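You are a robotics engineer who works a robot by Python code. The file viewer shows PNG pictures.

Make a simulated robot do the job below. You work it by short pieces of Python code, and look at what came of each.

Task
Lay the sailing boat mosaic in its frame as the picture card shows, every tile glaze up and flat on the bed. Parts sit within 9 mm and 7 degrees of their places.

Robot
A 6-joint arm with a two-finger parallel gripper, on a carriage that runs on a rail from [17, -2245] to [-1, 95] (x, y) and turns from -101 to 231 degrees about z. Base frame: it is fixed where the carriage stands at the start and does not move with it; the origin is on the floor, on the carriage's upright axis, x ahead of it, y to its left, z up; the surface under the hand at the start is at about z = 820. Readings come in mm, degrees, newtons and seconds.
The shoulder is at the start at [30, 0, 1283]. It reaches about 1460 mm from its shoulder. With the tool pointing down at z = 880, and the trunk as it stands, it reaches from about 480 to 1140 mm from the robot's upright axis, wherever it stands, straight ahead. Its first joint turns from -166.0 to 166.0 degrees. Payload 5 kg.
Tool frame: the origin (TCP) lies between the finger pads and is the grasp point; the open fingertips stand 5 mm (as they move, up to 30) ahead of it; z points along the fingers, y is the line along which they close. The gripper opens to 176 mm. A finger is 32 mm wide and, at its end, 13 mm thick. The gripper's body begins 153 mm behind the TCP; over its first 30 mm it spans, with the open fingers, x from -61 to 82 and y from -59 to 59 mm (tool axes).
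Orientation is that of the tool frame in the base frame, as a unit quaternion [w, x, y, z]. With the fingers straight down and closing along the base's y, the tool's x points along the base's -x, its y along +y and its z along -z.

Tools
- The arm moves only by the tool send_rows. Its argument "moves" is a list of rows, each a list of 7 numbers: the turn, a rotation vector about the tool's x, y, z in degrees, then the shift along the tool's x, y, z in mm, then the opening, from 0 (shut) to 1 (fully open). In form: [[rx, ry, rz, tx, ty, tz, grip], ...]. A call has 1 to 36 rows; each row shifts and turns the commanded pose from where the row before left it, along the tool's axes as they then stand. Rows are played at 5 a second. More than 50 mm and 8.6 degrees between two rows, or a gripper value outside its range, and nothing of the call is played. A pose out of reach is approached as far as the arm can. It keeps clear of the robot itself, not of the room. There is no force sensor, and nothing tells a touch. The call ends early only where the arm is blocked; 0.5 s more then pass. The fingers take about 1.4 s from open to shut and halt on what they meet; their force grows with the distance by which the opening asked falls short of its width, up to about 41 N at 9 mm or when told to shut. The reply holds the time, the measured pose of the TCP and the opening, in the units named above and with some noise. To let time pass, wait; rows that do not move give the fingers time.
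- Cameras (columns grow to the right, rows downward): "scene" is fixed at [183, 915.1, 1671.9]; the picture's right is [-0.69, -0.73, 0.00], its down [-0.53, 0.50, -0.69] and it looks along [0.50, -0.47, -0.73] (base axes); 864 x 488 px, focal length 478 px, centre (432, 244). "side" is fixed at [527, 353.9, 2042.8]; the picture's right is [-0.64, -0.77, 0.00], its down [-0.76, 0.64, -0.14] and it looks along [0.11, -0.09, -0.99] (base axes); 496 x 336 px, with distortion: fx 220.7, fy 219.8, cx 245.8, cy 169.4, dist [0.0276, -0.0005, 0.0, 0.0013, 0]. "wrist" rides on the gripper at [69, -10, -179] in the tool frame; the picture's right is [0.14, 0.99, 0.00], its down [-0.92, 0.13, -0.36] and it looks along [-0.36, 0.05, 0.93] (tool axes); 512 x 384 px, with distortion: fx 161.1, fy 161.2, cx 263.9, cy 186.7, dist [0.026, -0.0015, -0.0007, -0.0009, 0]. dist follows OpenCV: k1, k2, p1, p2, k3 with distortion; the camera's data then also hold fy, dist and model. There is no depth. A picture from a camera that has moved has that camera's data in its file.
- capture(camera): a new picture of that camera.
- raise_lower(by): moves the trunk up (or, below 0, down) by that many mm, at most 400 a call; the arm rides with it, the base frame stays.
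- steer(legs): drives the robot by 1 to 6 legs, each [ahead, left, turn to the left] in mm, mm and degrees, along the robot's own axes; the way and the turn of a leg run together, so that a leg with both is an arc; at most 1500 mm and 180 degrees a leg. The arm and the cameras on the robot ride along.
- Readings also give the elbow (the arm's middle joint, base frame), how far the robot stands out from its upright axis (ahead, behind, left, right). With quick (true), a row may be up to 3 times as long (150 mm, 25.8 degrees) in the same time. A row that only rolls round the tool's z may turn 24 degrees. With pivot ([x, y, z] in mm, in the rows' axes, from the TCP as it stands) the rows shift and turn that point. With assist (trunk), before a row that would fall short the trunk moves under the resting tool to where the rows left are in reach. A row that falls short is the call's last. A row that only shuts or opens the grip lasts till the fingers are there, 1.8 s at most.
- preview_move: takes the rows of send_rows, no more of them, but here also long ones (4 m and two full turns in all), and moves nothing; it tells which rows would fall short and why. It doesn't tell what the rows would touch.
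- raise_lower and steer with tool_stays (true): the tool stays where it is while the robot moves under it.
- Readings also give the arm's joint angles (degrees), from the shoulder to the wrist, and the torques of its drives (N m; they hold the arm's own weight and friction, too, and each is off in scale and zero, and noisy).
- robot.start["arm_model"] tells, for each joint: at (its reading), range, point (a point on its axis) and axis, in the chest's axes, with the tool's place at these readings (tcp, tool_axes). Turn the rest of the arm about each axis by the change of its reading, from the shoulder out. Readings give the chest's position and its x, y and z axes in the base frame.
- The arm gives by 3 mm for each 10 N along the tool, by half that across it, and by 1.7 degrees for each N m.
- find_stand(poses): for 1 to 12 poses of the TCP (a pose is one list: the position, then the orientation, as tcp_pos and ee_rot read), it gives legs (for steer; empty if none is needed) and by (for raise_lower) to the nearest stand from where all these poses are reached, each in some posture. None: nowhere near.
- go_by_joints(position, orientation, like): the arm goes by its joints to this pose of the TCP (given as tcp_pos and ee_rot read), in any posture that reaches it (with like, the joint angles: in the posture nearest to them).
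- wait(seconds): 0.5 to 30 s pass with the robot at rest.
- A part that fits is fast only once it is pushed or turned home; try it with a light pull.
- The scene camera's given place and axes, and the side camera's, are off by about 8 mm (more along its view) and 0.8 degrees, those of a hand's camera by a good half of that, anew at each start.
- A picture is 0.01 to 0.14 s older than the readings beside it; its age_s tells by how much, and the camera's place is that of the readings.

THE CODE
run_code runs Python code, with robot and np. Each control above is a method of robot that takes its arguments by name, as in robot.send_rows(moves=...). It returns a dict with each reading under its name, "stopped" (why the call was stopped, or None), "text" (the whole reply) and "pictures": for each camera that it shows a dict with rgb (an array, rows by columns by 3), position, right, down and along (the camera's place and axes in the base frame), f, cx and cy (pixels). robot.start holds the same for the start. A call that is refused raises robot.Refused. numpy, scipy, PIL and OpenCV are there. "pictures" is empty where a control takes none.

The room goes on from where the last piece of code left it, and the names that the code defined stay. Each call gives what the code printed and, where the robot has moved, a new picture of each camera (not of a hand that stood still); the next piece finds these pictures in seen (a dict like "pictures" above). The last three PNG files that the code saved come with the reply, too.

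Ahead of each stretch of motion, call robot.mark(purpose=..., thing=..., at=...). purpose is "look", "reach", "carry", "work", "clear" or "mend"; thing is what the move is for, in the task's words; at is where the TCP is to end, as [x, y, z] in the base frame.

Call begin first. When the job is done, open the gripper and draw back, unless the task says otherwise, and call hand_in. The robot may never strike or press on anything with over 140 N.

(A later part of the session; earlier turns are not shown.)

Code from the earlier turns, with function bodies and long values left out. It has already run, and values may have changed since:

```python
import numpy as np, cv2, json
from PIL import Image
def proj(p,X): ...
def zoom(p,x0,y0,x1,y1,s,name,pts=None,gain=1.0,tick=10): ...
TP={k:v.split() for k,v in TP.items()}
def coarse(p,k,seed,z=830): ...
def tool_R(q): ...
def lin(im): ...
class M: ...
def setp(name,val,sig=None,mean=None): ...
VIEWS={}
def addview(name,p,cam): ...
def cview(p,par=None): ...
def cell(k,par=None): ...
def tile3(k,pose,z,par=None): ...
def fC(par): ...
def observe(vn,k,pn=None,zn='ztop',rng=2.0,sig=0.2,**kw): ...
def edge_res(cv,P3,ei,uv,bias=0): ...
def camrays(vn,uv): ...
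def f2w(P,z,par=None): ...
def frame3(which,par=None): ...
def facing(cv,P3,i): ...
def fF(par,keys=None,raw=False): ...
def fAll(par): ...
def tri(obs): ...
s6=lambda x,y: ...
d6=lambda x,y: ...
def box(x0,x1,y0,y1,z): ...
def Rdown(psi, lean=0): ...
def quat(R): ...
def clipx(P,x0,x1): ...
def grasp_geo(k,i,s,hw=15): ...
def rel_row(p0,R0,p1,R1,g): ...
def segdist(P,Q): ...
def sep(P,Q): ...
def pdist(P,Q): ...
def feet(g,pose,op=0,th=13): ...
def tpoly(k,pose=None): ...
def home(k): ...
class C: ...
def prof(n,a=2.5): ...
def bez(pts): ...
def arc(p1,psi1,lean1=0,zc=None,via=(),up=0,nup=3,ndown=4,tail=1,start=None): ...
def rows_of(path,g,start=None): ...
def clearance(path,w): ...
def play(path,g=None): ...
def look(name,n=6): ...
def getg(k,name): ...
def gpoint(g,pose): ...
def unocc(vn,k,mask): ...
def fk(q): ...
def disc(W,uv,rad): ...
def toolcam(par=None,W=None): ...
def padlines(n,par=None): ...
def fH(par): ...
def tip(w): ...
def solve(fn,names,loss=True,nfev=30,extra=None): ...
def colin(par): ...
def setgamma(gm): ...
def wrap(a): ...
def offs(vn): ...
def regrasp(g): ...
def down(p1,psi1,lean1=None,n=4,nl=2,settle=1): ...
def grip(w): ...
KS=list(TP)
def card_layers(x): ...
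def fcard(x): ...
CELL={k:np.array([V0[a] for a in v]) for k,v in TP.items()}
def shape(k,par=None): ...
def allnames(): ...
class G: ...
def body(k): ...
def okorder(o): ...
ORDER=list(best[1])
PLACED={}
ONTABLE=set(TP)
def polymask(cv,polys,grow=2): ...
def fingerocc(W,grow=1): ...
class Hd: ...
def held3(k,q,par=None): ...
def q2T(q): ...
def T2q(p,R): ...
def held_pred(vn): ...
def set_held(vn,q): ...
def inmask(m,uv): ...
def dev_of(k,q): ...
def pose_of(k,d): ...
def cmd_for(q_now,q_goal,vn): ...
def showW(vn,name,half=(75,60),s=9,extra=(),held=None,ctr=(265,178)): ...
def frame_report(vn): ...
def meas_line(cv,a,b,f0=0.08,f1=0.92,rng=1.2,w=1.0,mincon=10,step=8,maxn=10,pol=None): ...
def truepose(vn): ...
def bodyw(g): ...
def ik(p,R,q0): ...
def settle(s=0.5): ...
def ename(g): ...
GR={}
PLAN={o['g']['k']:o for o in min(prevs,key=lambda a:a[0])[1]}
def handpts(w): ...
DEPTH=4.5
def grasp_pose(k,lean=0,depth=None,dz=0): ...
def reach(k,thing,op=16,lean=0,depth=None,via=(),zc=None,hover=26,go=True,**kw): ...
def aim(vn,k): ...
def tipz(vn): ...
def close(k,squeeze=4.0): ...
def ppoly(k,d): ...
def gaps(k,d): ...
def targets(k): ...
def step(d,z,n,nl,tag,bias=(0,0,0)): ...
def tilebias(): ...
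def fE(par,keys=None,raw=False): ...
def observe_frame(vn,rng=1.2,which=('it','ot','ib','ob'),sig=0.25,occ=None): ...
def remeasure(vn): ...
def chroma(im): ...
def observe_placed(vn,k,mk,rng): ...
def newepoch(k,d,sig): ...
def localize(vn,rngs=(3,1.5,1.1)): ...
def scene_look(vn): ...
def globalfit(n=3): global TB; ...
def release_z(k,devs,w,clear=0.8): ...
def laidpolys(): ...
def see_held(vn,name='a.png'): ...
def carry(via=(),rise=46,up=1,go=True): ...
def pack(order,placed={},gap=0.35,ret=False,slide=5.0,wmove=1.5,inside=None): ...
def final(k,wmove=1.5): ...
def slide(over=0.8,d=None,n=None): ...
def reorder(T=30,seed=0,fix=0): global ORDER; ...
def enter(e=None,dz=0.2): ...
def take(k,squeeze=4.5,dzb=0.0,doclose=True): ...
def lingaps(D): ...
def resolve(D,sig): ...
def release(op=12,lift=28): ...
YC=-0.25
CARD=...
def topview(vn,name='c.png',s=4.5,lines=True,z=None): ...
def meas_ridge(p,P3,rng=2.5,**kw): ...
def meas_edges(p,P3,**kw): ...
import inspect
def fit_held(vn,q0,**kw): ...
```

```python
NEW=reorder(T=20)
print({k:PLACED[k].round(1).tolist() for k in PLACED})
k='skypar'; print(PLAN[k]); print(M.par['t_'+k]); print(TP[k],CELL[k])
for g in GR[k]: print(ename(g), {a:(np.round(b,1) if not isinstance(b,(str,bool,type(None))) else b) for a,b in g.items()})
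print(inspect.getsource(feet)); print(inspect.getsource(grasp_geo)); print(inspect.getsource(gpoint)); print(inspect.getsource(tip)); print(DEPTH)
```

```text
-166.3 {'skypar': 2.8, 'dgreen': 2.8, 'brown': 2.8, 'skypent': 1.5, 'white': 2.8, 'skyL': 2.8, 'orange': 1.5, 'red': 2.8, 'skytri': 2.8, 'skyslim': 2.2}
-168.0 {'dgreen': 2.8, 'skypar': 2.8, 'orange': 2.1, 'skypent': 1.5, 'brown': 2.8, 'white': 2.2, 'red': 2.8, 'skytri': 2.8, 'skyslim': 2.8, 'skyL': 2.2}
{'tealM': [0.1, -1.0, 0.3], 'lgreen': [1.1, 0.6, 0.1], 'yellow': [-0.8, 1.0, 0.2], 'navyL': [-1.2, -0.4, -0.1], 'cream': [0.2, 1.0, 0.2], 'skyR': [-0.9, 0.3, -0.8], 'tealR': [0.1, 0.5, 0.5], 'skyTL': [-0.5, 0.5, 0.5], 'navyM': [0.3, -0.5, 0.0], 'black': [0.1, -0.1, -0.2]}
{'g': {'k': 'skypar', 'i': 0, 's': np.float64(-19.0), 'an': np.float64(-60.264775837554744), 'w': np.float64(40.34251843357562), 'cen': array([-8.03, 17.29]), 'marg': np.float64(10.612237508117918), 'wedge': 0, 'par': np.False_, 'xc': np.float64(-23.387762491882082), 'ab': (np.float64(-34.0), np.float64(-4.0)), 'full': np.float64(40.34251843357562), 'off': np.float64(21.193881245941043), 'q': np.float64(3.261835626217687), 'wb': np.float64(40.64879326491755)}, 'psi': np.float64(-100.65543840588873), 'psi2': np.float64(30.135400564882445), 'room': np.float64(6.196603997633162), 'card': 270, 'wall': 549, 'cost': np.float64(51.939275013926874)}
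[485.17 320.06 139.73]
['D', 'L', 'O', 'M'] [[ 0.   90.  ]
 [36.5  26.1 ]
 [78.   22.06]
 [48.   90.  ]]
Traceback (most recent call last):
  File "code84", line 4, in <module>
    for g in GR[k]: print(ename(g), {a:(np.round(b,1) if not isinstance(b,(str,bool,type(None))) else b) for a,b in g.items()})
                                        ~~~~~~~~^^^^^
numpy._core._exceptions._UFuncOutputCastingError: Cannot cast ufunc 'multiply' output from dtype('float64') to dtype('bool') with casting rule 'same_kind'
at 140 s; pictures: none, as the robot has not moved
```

```python
k='skypar'
print(TP[k].round(1))
for g in GR[k]: print(ename(g), {a:(round(float(g[a]),1)) for a in ('s','an','w','wb','marg','wedge','par','off','q')})
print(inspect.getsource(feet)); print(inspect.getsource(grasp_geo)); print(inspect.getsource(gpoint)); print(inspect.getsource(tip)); print(DEPTH)
print(tile3(k,M.par['t_'+k],0)[:,:2]); print(frame3('ot'))
from PIL import ImageDraw
def plot(polys,name,c,half=110,s=4):
    im=Image.new('RGB',(2*half*s,2*half*s),'white'); d=ImageDraw.Draw(im)
    for P,col in polys:
        P=np.array(P)[:,:2]; Q=[((half-(p[1]-c[1]))*s,(half-(p[0]-c[0]))*s) for p in P]; d.line(Q+Q[:1],fill=col,width=2)
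    im.save(name)
plot([(tile3(k,M.par['t_'+k],0),'blue'),(frame3('ot'),'brown'),(frame3('it'),'brown')]+[(F,'red') for F in feet(PLAN[k]['g'],M.par['t_'+k])],'c.png',M.par['t_'+k])
```

```text
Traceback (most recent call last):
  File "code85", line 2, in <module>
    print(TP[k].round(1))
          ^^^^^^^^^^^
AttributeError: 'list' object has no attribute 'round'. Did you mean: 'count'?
at 140 s; pictures: none, as the robot has not moved
```

```python
k='skypar'
print(body(k).round(1))
for g in GR[k]: print(ename(g), {a:(round(float(g[a]),1)) for a in ('s','an','w','wb','marg','wedge','par','off','q') if a in g})
print(DEPTH)
print(tile3(k,M.par['t_'+k],0)[:,:2]); print(frame3('ot'))
from PIL import ImageDraw
def plot(polys,name,c,half=110,s=4):
    im=Image.new('RGB',(2*half*s,2*half*s),'white'); d=ImageDraw.Draw(im)
    for P,col in polys:
        P=np.array(P)[:,:2]; Q=[((half-(p[1]-c[1]))*s,(half-(p[0]-c[0]))*s) for p in P]; d.line(Q+Q[:1],fill=col,width=2)
    im.save(name)
plot([(tile3(k,M.par['t_'+k],0),'blue'),(frame3('ot'),'brown'),(frame3('it'),'brown')]+[(F,'red') for F in feet(PLAN[k]['g'],M.par['t_'+k])],'c.png',M.par['t_'+k])
```

```text
[[-39.5  31.4]
 [ -3.5 -31.5]
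 [ 36.9 -35.5]
 [  7.3  31.4]]
DL {'s': -19.0, 'an': -60.3, 'w': 40.3, 'wb': 40.6, 'marg': 10.6, 'wedge': 0.0, 'par': 0.0, 'off': 21.2, 'q': 3.3}
LO {'s': -3.0, 'an': -5.6, 'w': 63.1, 'wb': 63.6, 'marg': 4.8, 'wedge': 0.0, 'par': 0.0, 'off': 0.6, 'q': 4.5}
4.5
[[494.75 271.29]
 [507.84 341.72]
 [480.14 370.23]
 [459.7  300.97]]
[[744.6  416.37 841.82]
 [520.2  414.72 841.82]
 [522.2  142.22 841.82]
 [746.6  143.86 841.82]]
at 140 s; pictures: c.png
```

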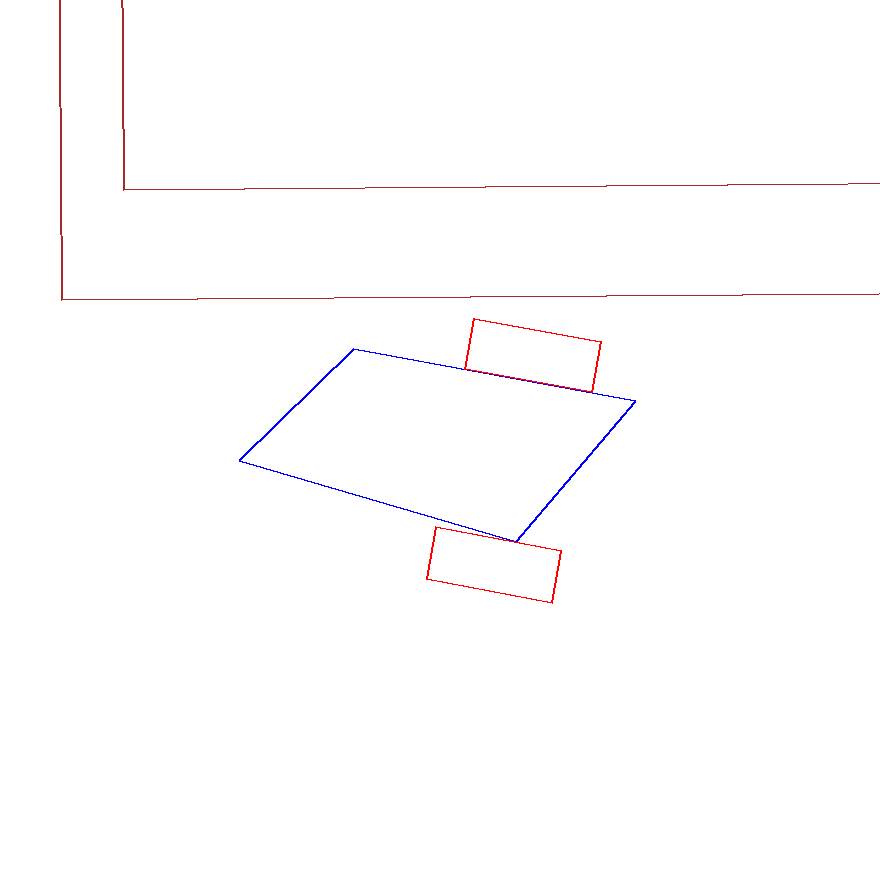

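```python
done=[k for k in ORDER if k in PLACED]; rest=[k for k in ORDER if k not in PLACED]
for k in rest: print(k,ename(PLAN[k]['g']),round(PLAN[k]['psi']),round(PLAN[k]['psi2']),M.par['t_'+k].round(0),[ (ename(g),round(g['w']),round(g['marg'],1),round(g['wedge']),round(g['off']),round(wrap(M.par['t_'+k][2]+g['an']))) for g in GR[k]])
for o in (['dgreen','brown','skypar','orange','skypent','white','red','skytri','skyslim','skyL'],
          ['dgreen','skypar','orange','brown','skypent','white','red','skytri','skyslim','skyL'],
          ['dgreen','brown','skypar','skyL','orange','skypent','white','red','skytri','skyslim'],
          ['dgreen','brown','skypar','skypent','white','orange','red','skytri','skyslim','skyL'],
          ['dgreen','brown','skypent','skypar','white','orange','red','skytri','skyslim','skyL'],
          ['dgreen','skypar','skypent','orange','white','brown','red','skytri','skyslim','skyL']):
    f,s=pack(done+o,PLACED,wmove=50,ret=True); f2,s2=pack(done+o,PLACED,ret=True); print(round(f,1),round(f2,1),{k:(round(float(s[k][2]),1),round(float(s2[k][2]),1)) for k in o})
im=Image.new('RGB',(1000,760),'white'); d=ImageDraw.Draw(im)
for k in KS:
    P=ppoly(k,PLACED.get(k,np.zeros(3))); Q=[(500+4*p[0],380-4*p[1]) for p in P]; d.polygon(Q,fill=(200,200,200) if k in PLACED else (255,255,220),outline='black'); c=np.mean(Q,0); d.text(tuple(c-[15,5]),k,fill='black')
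    for n,q in zip(CELL[k] if isinstance(CELL[k][0],str) else [],Q): d.text(tuple(np.array(q)+0.15*(c-q)-4),n,fill='red')
im.save('c.png')
```

```text
skypar DL -101 30 [485. 320. 140.] [('DL', 40, np.float64(10.6), 0, 21, 79), ('LO', 63, np.float64(4.8), 0, 1, 134)]
dgreen HI 19 66 [845.  32. 224.] [('HI', 42, np.float64(10.8), 0, 14, 19)]
brown WV 14 -90 [575. 458.  14.] [('WV', 25, np.float64(15.0), 0, 0, 14), ('VJ', 67, np.float64(7.2), 0, 0, 88), ('JH', 25, np.float64(15.0), 0, 0, -166)]
skypent QL -83 -95 [750.  52. 283.] [('LR', 67, np.float64(6.5), 0, 3, -137), ('QL', 44, np.float64(10.2), 0, 12, 97)]
white JR -162 -90 [ 816. -188.  198.] [('JR', 47, np.float64(12.7), 0, 0, -162), ('RL', 54, np.float64(10.0), 0, 3, -43), ('LK', 47, np.float64(12.7), 0, 0, 18)]
skyL IH -17 66 [590. 765. 187.] [('CI', 51, np.float64(3.9), 0, 19, 97), ('IH', 55, np.float64(10.1), 0, 10, 163)]
orange LD 15 30 [838. -83. 255.] [('LD', 30, np.float64(9.8), 0, 10, 15)]
red EG 124 -33 [963. 552.  67.] [('EG', 47, np.float64(10.4), 0, 11, -56)]
skytri EB -28 -67 [575.  82. 310.] [('EB', 31, np.float64(10.7), 0, 5, 152)]
skyslim FB -56 61 [605. -99. 153.] [('BH', 36, np.float64(10.3), 0, 9, 59), ('HG', 58, np.float64(3.9), 0, 7, 153), ('FB', 53, np.float64(12.8), 0, 0, -56)]
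-168.0 -168.5 {'dgreen': (2.8, 2.8), 'brown': (2.8, 2.8), 'skypar': (2.8, 2.8), 'orange': (2.1, 2.2), 'skypent': (1.5, 1.9), 'white': (2.2, 2.2), 'red': (2.8, 2.8), 'skytri': (2.8, 2.8), 'skyslim': (2.8, 2.8), 'skyL': (2.2, 2.2)}
-168.0 -168.5 {'dgreen': (2.8, 2.8), 'skypar': (2.8, 2.8), 'orange': (2.1, 2.2), 'brown': (2.8, 2.8), 'skypent': (1.5, 1.9), 'white': (2.2, 2.2), 'red': (2.8, 2.8), 'skytri': (2.8, 2.8), 'skyslim': (2.8, 2.8), 'skyL': (2.2, 2.2)}
-167.8 -168.3 {'dgreen': (2.8, 2.8), 'brown': (2.8, 2.8), 'skypar': (2.8, 2.8), 'skyL': (2.8, 2.8), 'orange': (2.1, 2.2), 'skypent': (1.5, 1.8), 'white': (2.2, 2.2), 'red': (2.8, 2.8), 'skytri': (2.8, 2.8), 'skyslim': (2.2, 2.2)}
-166.4 -167.1 {'dgreen': (2.8, 2.8), 'brown': (2.8, 2.8), 'skypar': (2.8, 2.8), 'skypent': (1.5, 2.0), 'white': (2.8, 2.8), 'orange': (1.5, 1.6), 'red': (2.8, 2.8), 'skytri': (2.8, 2.8), 'skyslim': (2.8, 2.8), 'skyL': (2.2, 2.2)}
-159.4 -164.0 {'dgreen': (2.8, 2.8), 'brown': (2.8, 2.8), 'skypent': (1.5, 2.2), 'skypar': (1.3, 1.6), 'white': (2.8, 2.8), 'orange': (1.4, 1.6), 'red': (2.8, 2.8), 'skytri': (2.3, 2.8), 'skyslim': (2.8, 2.8), 'skyL': (1.8, 2.2)}
-168.0 -168.5 {'dgreen': (2.8, 2.8), 'skypar': (2.8, 2.8), 'skypent': (1.5, 1.9), 'orange': (2.1, 2.2), 'white': (2.2, 2.2), 'brown': (2.8, 2.8), 'red': (2.8, 2.8), 'skytri': (2.8, 2.8), 'skyslim': (2.8, 2.8), 'skyL': (2.2, 2.2)}
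at 140 s; pictures: c.png
```

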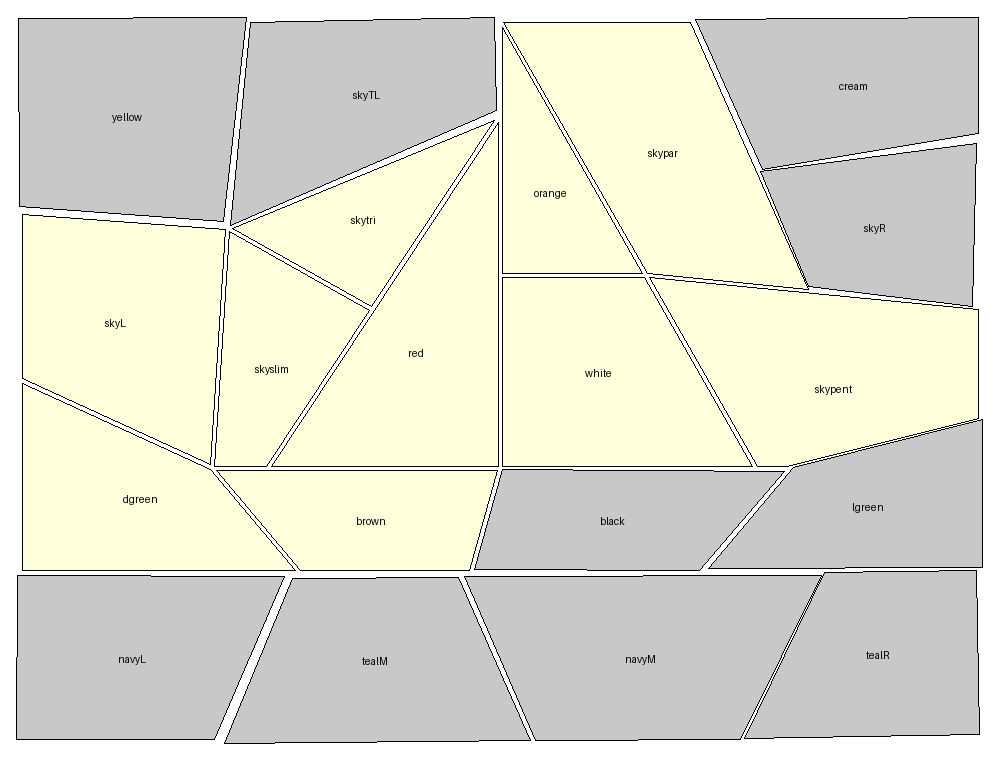

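```python
ORDER=done+['dgreen','brown','skypar','orange','skypent','white','red','skytri','skyslim','skyL']
print(C.off,C.offF,C.p,C.psi)
for via in ([],[(720,60)],[(700,20)]):
    pa=reach('dgreen','dark green tile',op=12,via=via,go=False)
k='dgreen'
plot([(tile3(j,M.par['t_'+j],0),'blue') for j in ONTABLE]+[(frame3('ot'),'brown'),(CARD,'green')]+[(F,'red') for F in feet(PLAN[k]['g'],M.par['t_'+k],op=6)],'c.png',M.par['t_'+k],half=200,s=2)
```

```text
[0. 0. 0.] [-0.8 -0.6 -0.7] [602.59 247.46 903.57] 90.1824134155255
{'card': 14, 'wall': 188, 'table2': 377, 'j7': (-74, -23), 'rows': 13} at the grasp {'card': 6, 'wall': 188, 'table2': 373, 'j7': (-23, -23), 'rows': 1}
{'card': 14, 'wall': 188, 'table2': 377, 'j7': (-74, -23), 'rows': 13} at the grasp {'card': 6, 'wall': 188, 'table2': 373, 'j7': (-23, -23), 'rows': 1}
{'card': 14, 'wall': 188, 'table2': 377, 'j7': (-74, -23), 'rows': 13} at the grasp {'card': 6, 'wall': 188, 'table2': 373, 'j7': (-23, -23), 'rows': 1}
at 140 s; pictures: c.png
```

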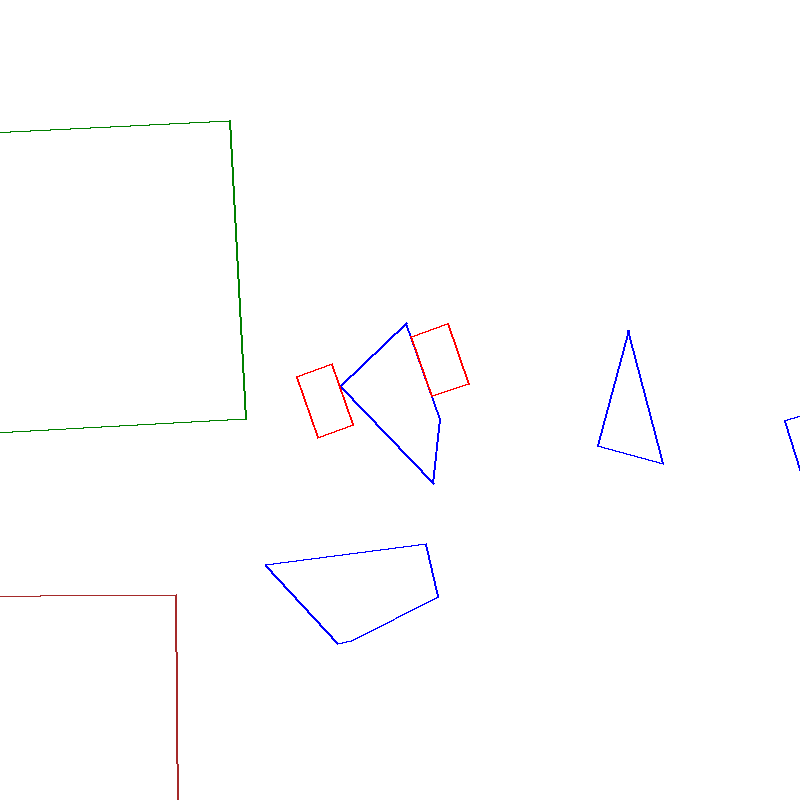

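```python
vn=reach('dgreen','dark green tile',op=11,via=[(720,60)])
cv=cview(VIEWS[vn]); E=np.linspace(CARD[2],CARD[1],12); E2=np.linspace(CARD[2],CARD[3],12)
print(CARD)
zoom(VIEWS[vn],270,60,450,260,5,'b.png',list(proj(cv,E))+list(proj(cv,E2)),gain=1.1)
```

```text
{'card': 14, 'wall': 188, 'table2': 377, 'j7': (-74, -23), 'rows': 13} at the grasp {'card': 6, 'wall': 188, 'table2': 374, 'j7': (-23, -23), 'rows': 1}
t 142.7 cmd [854.25  41.05 882.93] psi 19.3 err [-2.55 -1.85 -0.73] rot [-0.09 -0.13  0.01] grip 53.1 (asked 53.5) tq [-1.48, -85.26, 0.4, -11.34, -0.46, 0.34, 0.21]
A_dgreen: 125 pts rms 1.45 n [-0.97 -0.1  -0.08 -0.03  0.05  0.07] off [-0.56 -1.23 -1.94] 0.12 tilt [ 0.19 -0.04]
tile moved by [-0.06 -0.01 -0.09] res [-0.3 -0.5 -0.3 -0.5 -0.6 -0.3 -0.2 -0.  -0.2 -0.   0.4 -0.4 -0.5 -0.3 -0.4 -0.3 -0.5 -0.1 -0.   0.2] off (array([-0.56, -1.23, -1.95]), np.float64(0.11547919570278964))
[[ 966.38  476.16 1083.76]
 [ 984.5   117.54 1083.42]
 [ 834.95  109.47  822.61]
 [ 814.89  469.3   823.32]]
at 143 s; pictures: scene, wrist, side, a.png, b.png
```

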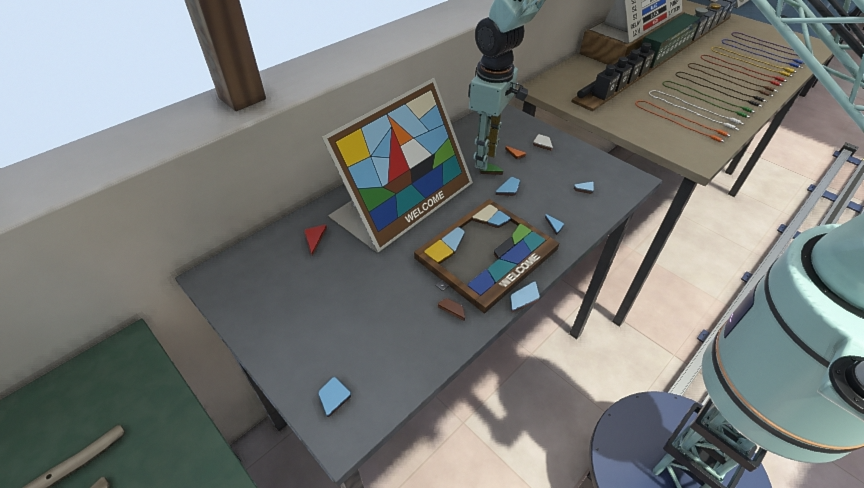

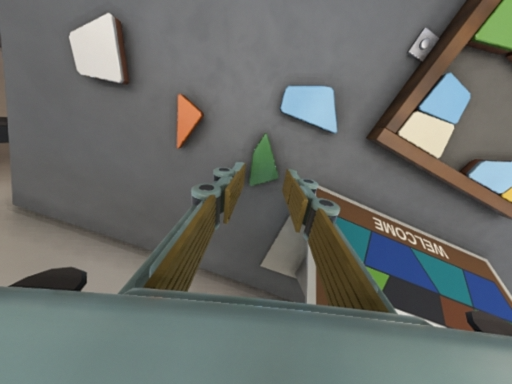

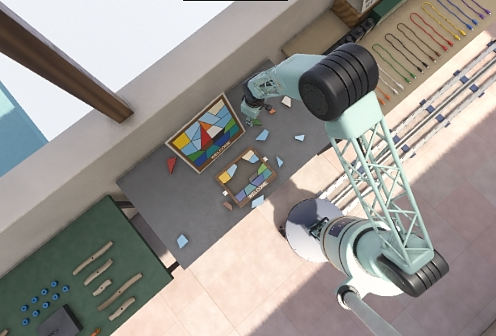

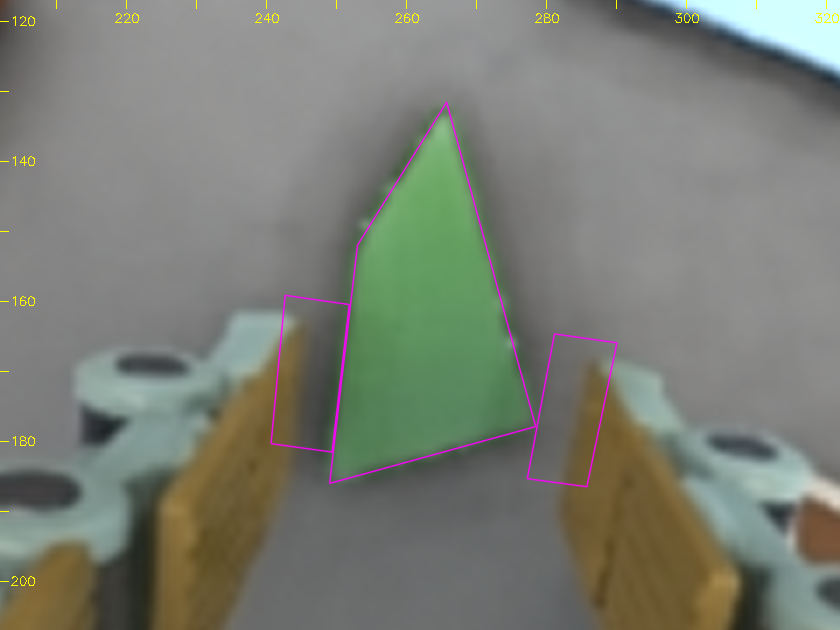

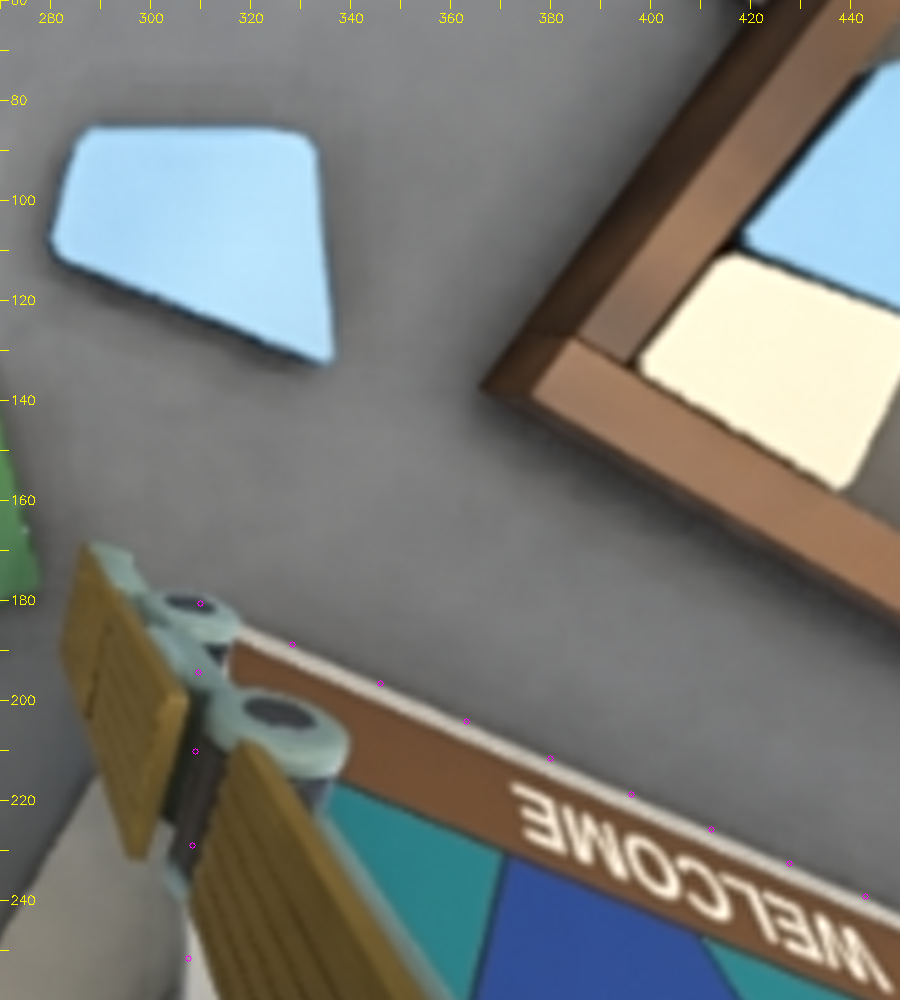

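```python
take('dgreen')
```

```text
t 143.8 cmd [854.77  42.25 858.88] psi 19.1 err [-1.57  1.75 -1.48] rot [-0.09 -0.13  0.33] grip 53.1 (asked 53.5) tq [-0.86, -87.02, -0.26, -11.57, -0.38, 0.32, 0.32]
B_dgreen: 108 pts rms 1.24 n [-0.83  0.44  0.5   0.03  0.06  0.07] off [-1.01  0.08 -1.98] 0.35 tilt [ 0.23 -0.08]
at the grasp: error (tool axes) [0.07 1.28 0.04] yaw 0.24 depth 4.53
t 144.6 cmd [854.77  42.25 858.88] psi 19.1 err [-1.57  1.85 -1.18] rot [ 0.13 -0.09 -0.01] grip 41.3 (asked 37.0) tq [-0.28, -86.55, -0.14, -11.63, -0.12, 0.02, 0.3]
width model 42.47 read 41.3
shifted by [-0.02  1.49 -0.27] held 26 pts, edges [-0.03, 0.09, -0.0, None] bias [-0.12  0.23] rms 0.31 pad [0.14 0.17] depth 4.58
at 145 s; pictures: scene, wrist, side, a.png
```

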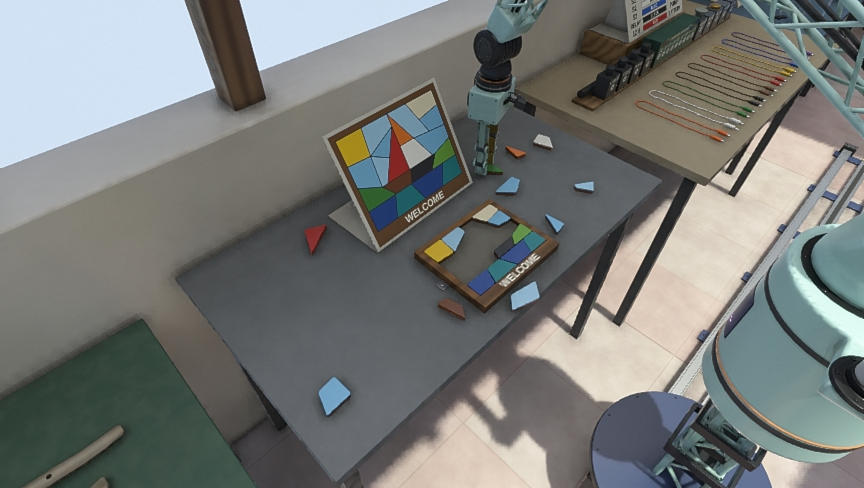

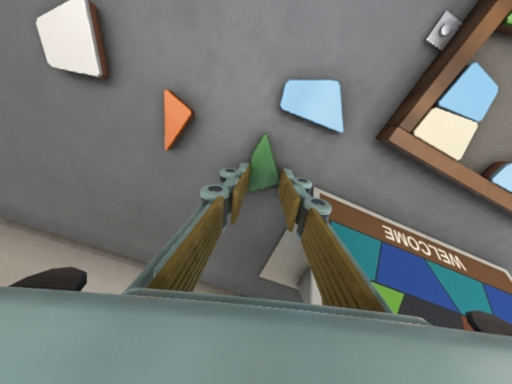

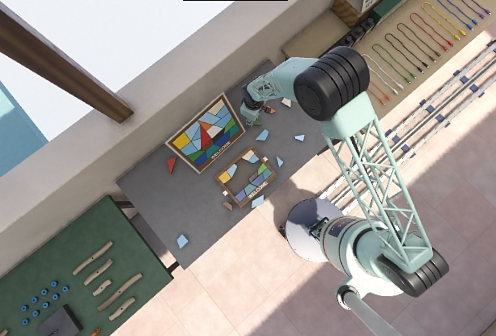

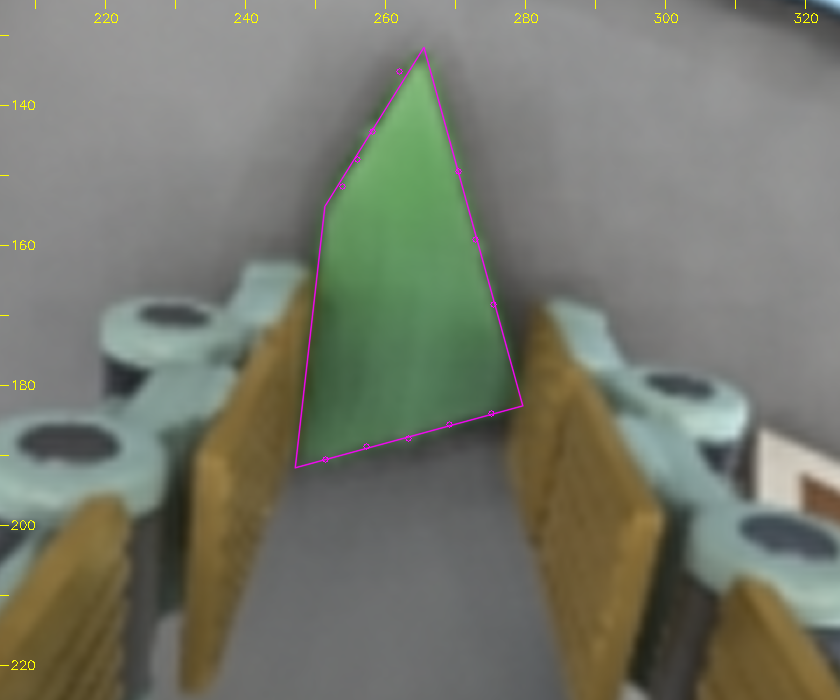

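```python
pa=carry(via=[(720,50)],go=False); print('after the first rows',clearance(pa[2:],41.3))
if clearance(pa,41.3)['card']>8: carry(via=[(720,50)])
```

```text
entry clearances {'dgreen': 2.8, 'brown': 2.8, 'skypar': 2.8, 'orange': 2.2, 'skypent': 1.9, 'white': 2.2, 'red': 2.8, 'skytri': 2.8, 'skyslim': 2.8, 'skyL': 2.2}
final [-0.8 -1.  -0. ] {'tealM': 1.2, 'navyL': 0.4, 'L': 0.3} entry [1.65 1.45 0.  ] {'tealM': 3.6, 'navyL': 2.8, 'L': 2.8} pushes {'black': [0.0, -0.7, 0.0]}
release z 849.7245477863634
{'card': 11, 'wall': 187, 'table2': 381, 'j7': (-39, -23), 'rows': 15}
after the first rows {'card': 37, 'wall': 221, 'table2': 394, 'j7': (-39, -26), 'rows': 13}
entry clearances {'dgreen': 2.8, 'brown': 2.8, 'skypar': 2.8, 'orange': 2.2, 'skypent': 1.9, 'white': 2.2, 'red': 2.8, 'skytri': 2.8, 'skyslim': 2.8, 'skyL': 2.2}
final [-0.8 -1.  -0. ] {'tealM': 1.2, 'navyL': 0.4, 'L': 0.3} entry [1.65 1.45 0.  ] {'tealM': 3.6, 'navyL': 2.8, 'L': 2.8} pushes {'black': [0.0, -0.7, 0.0]}
release z 849.7245477863634
{'card': 11, 'wall': 187, 'table2': 381, 'j7': (-39, -23), 'rows': 15}
t 147.8 cmd [611.45 384.48 887.02] psi 65.9 err [-0.95  0.82 -1.42] rot [0.07 0.32 0.07] grip 41.3 (asked 37.0) tq [-1.74, -74.06, 1.37, -5.53, -0.8, 0.49, 0.58]
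H_dgreen: 89 pts rms 0.61 n [ 0.23  0.01 -0.89  0.02 -0.07 -0.05] off [-1.2  -0.2  -1.52] -0.12 tilt [0.1  0.12]
  laid tiles changed {'black': [-0.5, 0.0, 0.2]}
  slip [-0.37 -0.26 -0.15] held 28 pts, edges [-0.03, 0.11, -0.1, None] bias [-0.14  0.35] rms 0.25 pad [0.33 0.32]
  dev [ 1.54  0.74 -0.15] gaps {'tealM': 2.7, 'navyL': 2.1, 'L': 2.6} top z 860.11 release z 849.72
at 148 s; pictures: scene, wrist, side, a.png
```

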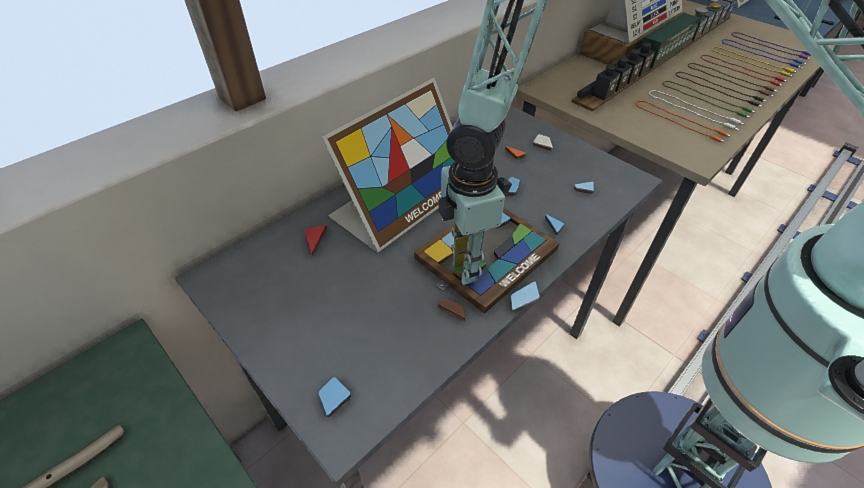

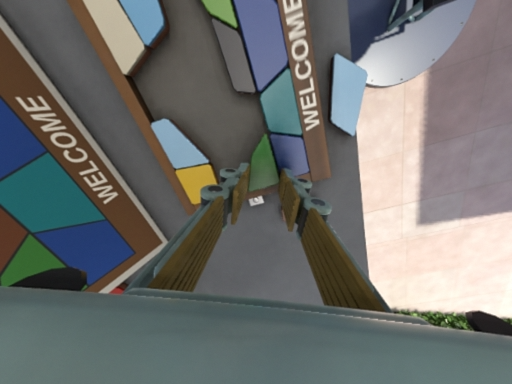

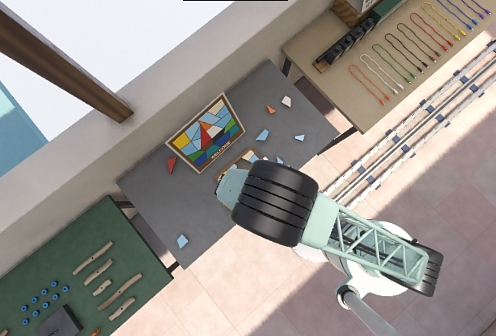

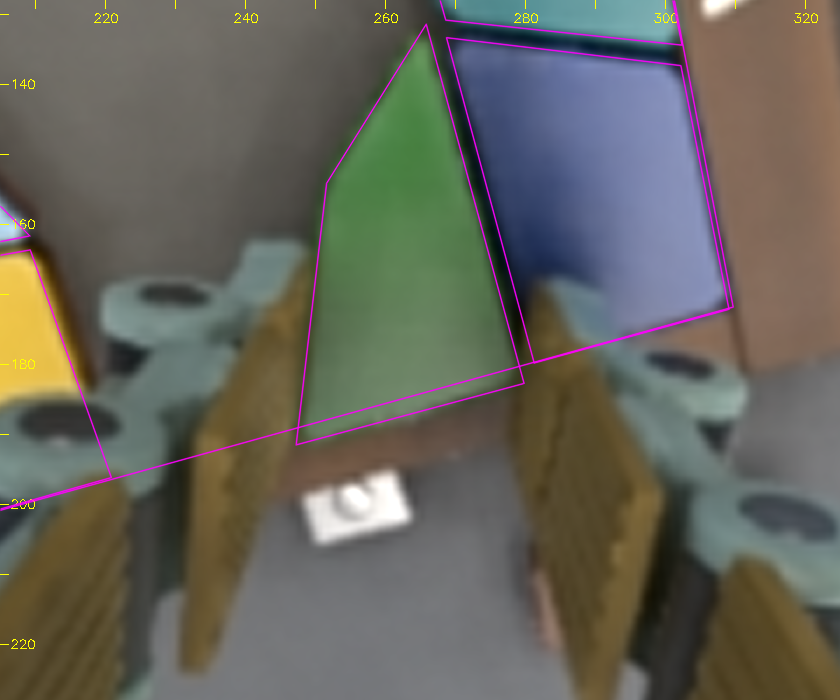

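```python
enter()
```

```text
step [ -0.23   0.25 -10.66] 0.29
t 148.6 cmd [611.22 384.73 876.35] psi 66.2 err [-4.22  0.87 -0.85] rot [0.13 0.22 0.25] grip 41.3 (asked 37.0) tq [-0.31, -71.02, 1.13, -4.39, -0.34, 0.2, 0.38]
I_dgreen: 89 pts rms 0.61 n [-0.26 -1.19 -0.11 -0.01 -0.04  0.11] off [-2.43  0.3  -0.88] 0.10 tilt [0.13 0.15]
  slip [0.12 0.05 0.05] held 28 pts, edges [-0.03, 0.11, -0.11, None] bias [-0.19  0.32] rms 0.23 pad [0.26 0.27]
  dev [ 0.73 -0.48  0.14] gaps {'tealM': 1.9, 'navyL': 0.8, 'L': 1.7} top z 850.08 release z 849.72
missed by [-0.92 -1.93  0.14] 0.15
at 149 s; pictures: scene, wrist, side, a.png
```

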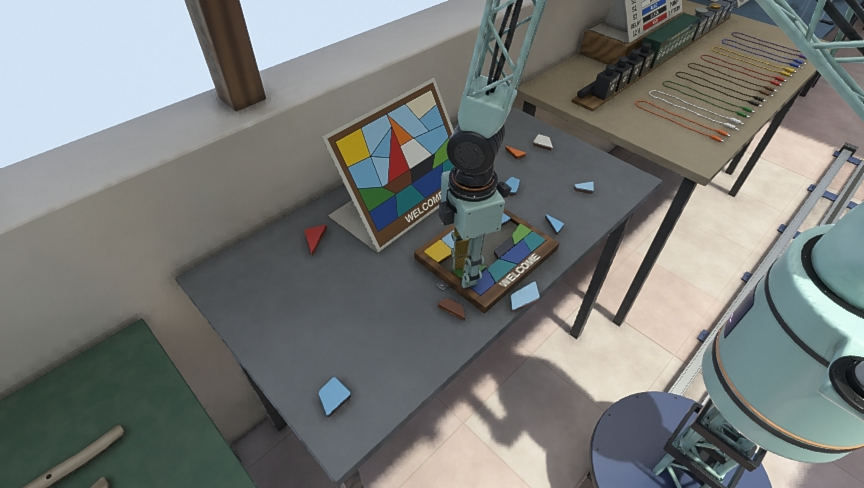

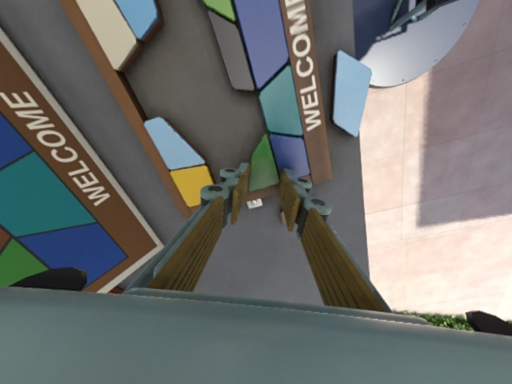

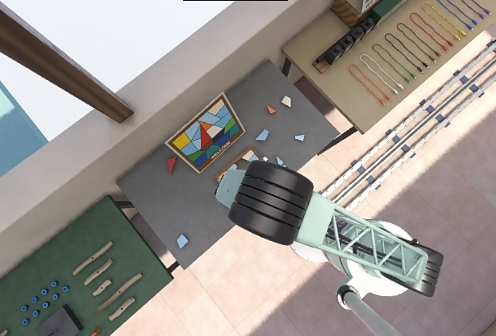

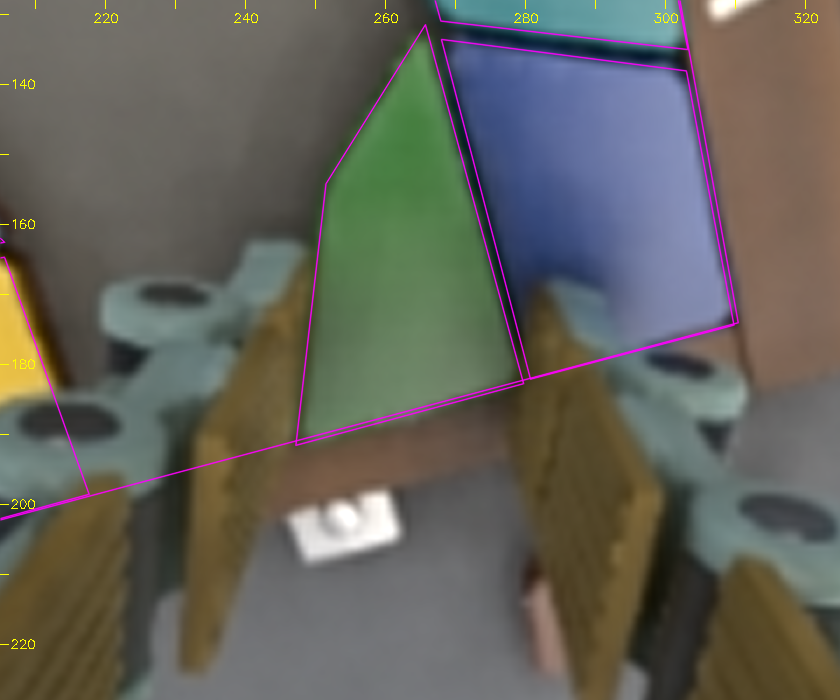

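```python
slide(over=0.9)
```

```text
entry clearances {'brown': 2.8, 'skypar': 2.8, 'orange': 2.2, 'skypent': 1.9, 'white': 2.2, 'red': 2.8, 'skytri': 2.8, 'skyslim': 2.8, 'skyL': 2.2}
final [-0.8 -1.  -0. ] {'tealM': 1.2, 'navyL': 0.4, 'L': 0.3} pushes {'black': [0.0, -0.9, -0.1]}
step [-0.77  2.38  0.  ] -0.26
t 149.5 cmd [610.46 387.1  876.35] psi 66.0 err [-2.46 -0.2  -0.35] rot [-0.12  0.19  0.36] grip 41.3 (asked 37.0) tq [-2.98, -73.38, 0.56, -6.21, -0.28, -0.75, 0.34]
J_dgreen: 89 pts rms 0.62 n [ 0.37 -0.52  0.13 -0.1  -0.08 -0.04] off [-1.93 -0.72 -0.97] 0.34 tilt [0.02 0.12]
  slip [ 0.03 -0.01  0.03] held 28 pts, edges [-0.03, 0.11, -0.11, None] bias [-0.19  0.31] rms 0.24 pad [0.24 0.24]
  dev [-0.62 -0.72  0.15] gaps {'tealM': 1.7, 'navyL': 0.5, 'L': 0.4} top z 850.0 release z 849.72
missed by [1.03 0.57 0.15] -0.07
at 150 s; pictures: scene, wrist, side, a.png
```

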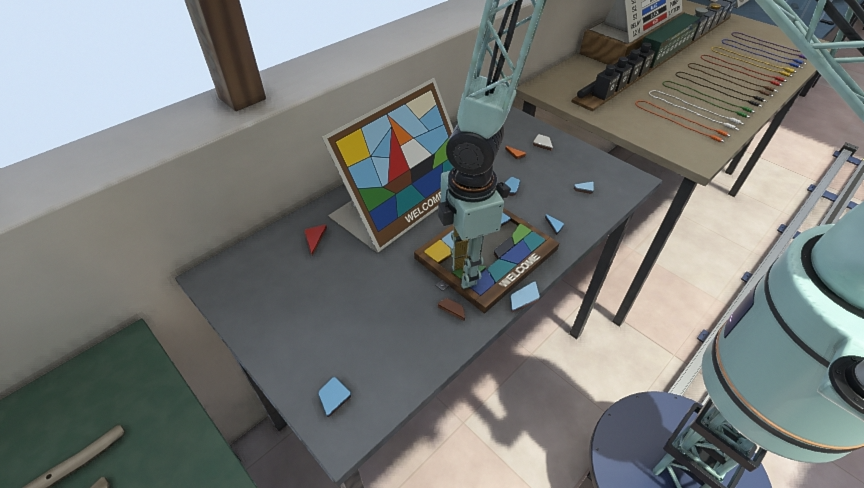

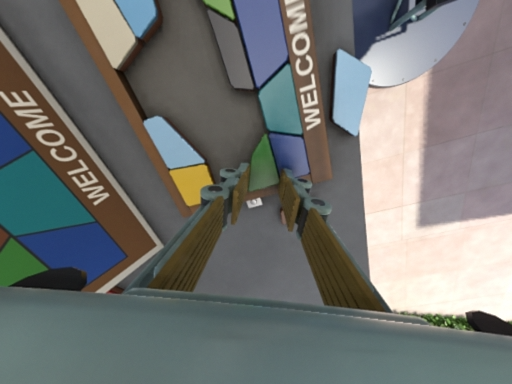

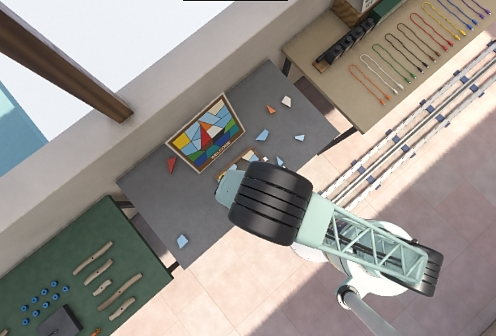

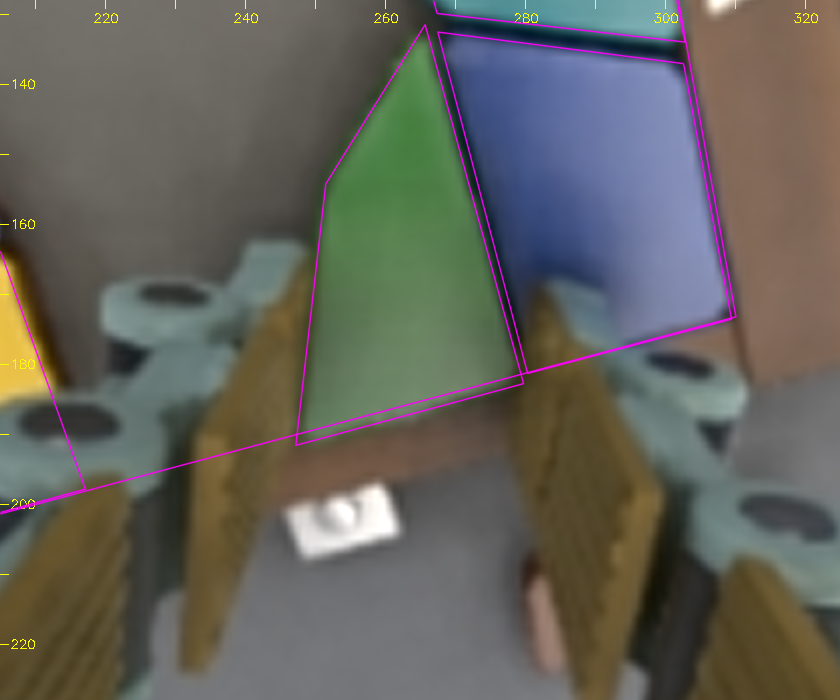

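```python
release()
k='brown'
plot([(tile3(j,M.par['t_'+j],0),'blue') for j in ONTABLE]+[(frame3('ot'),'brown'),(CARD,'green')]+[(F,'red') for F in feet(PLAN[k]['g'],M.par['t_'+k],op=6)],'c.png',M.par['t_'+k],half=100,s=4)
pa=reach('brown','brown tile',op=12,go=False)
```

```text
t 151.3 cmd [610.46 387.1  904.35] psi 66.0 err [-1.96  2.2   0.05] rot [ 0.28 -0.23  0.36] grip 53.2 (asked 53.3) tq [-1.47, -71.55, 0.91, -6.39, -0.05, 0.17, 0.3]
R_dgreen: 100 pts rms 0.62 n [ 0.11  0.12  0.51  0.04 -0.07 -0.04] off [-0.7   0.24 -0.13] 0.29 tilt [ 0.31 -0.27]
dgreen lies at [-0.67 -0.87  0.28] {'tealM': 1.8, 'navyL': 0.3, 'L': 0.2}
{'card': 168, 'wall': 415, 'table2': 720, 'j7': (-38, 20), 'rows': 11} at the grasp {'card': 212, 'wall': 457, 'table2': 797, 'j7': (20, 20), 'rows': 1}
at 151 s; pictures: scene, wrist, side, b.png, c.png
```

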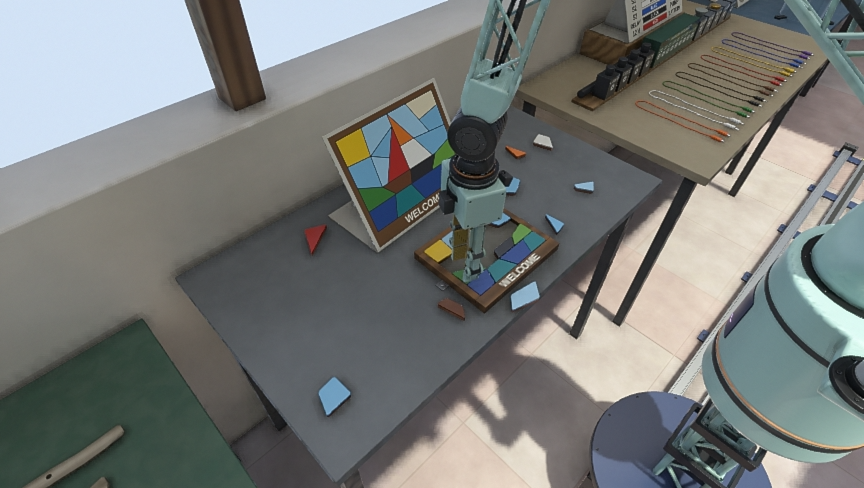

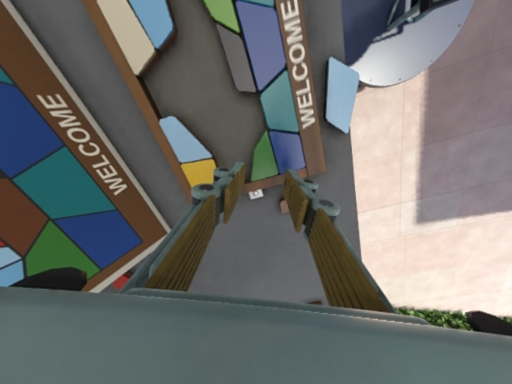

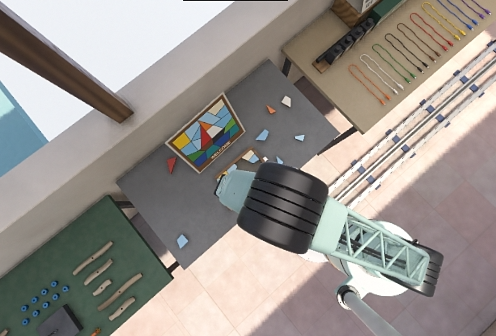

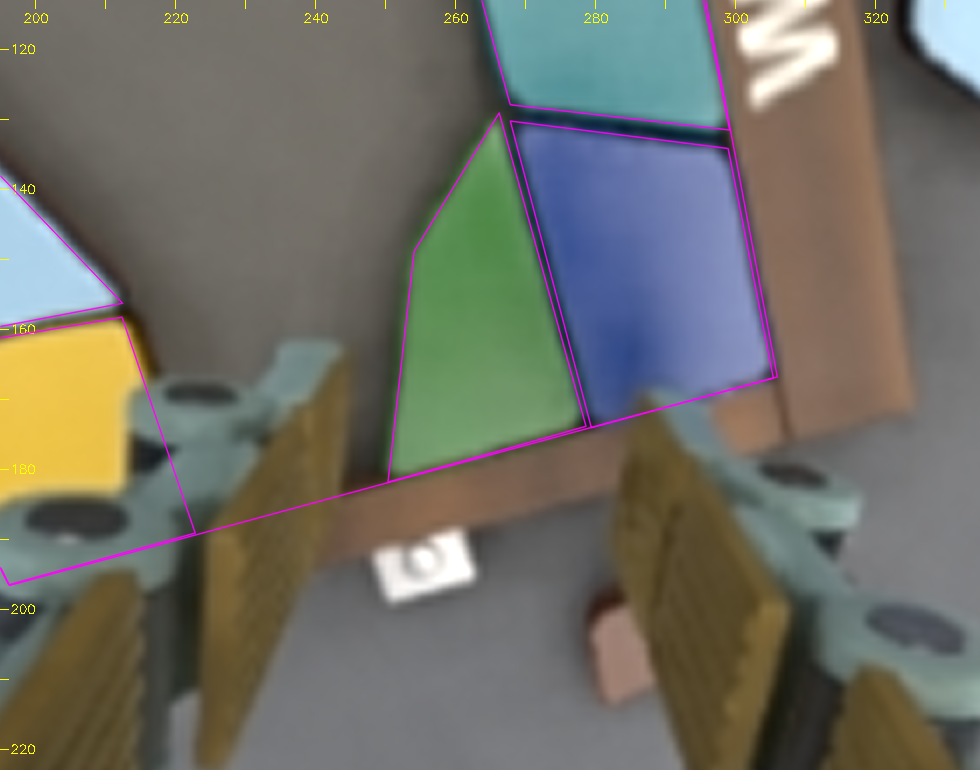

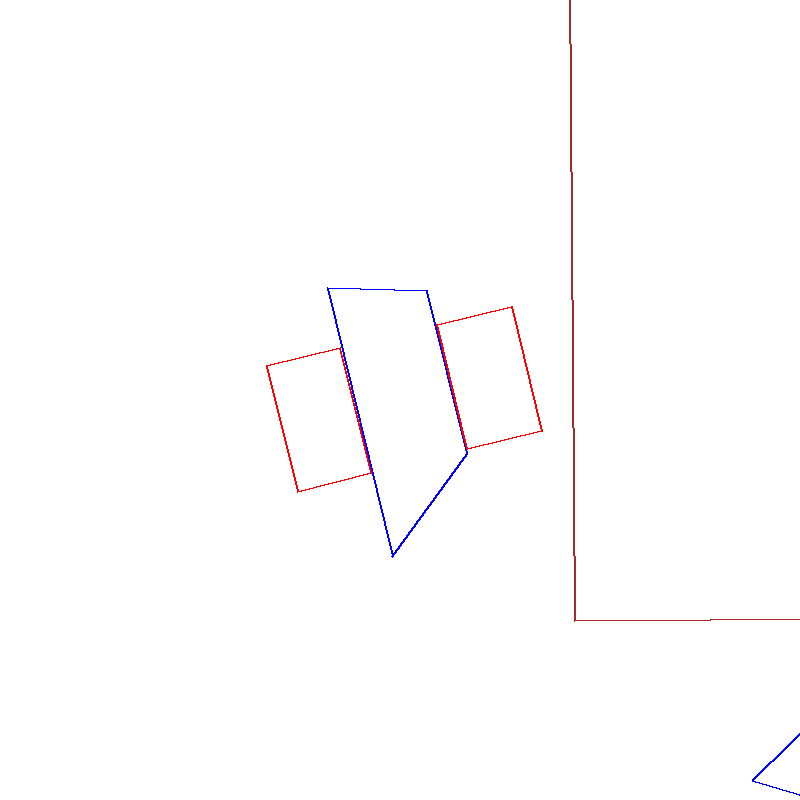

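```python
vn=reach('brown','brown tile',op=12,zc=C.p[2]+2)
def fingerlines(vn,ths=(0,13,16)):
    W=VIEWS[vn]; p,R,_=truepose(vn); w=W['w']; cv=cview(W); L=[]
    for sg in(-1,1):
        for th in ths:
            L.append(proj(cv,np.array([[16,YC+sg*(w/2+th),tip(w)],[16,YC+sg*(w/2+th),tip(w)-17]])@R.T+p))
    return L
zoom(VIEWS['A_dgreen'],215,150,315,195,12,'b.png',fingerlines('A_dgreen'),gain=1.1)
```

```text
{'card': 167, 'wall': 415, 'table2': 720, 'j7': (-38, 20), 'rows': 11} at the grasp {'card': 212, 'wall': 457, 'table2': 797, 'j7': (20, 20), 'rows': 1}
t 153.6 cmd [575.52 457.2  882.16] psi 13.8 err [-2.42 -1.3  -0.46] rot [-0.21 -0.14  0.25] grip 36.6 (asked 37.0) tq [-1.61, -73.07, 0.03, -5.07, -0.74, 0.34, 0.62]
A_brown: 121 pts rms 0.69 n [-0.33  0.54  0.1  -0.03  0.02 -0.08] off [-1.15 -2.03 -0.92] 0.27 tilt [-0.06 -0.23]
tile moved by [-0.01 -0.   -0.05] res [-0.3 -0.4 -0.6 -0.6 -0.9 -0.9 -0.7 -0.6 -0.4  0. ] off (array([-1.12, -2.12, -0.94]), np.float64(0.26670008430482994))
at 154 s; pictures: scene, wrist, side, a.png, b.png
```

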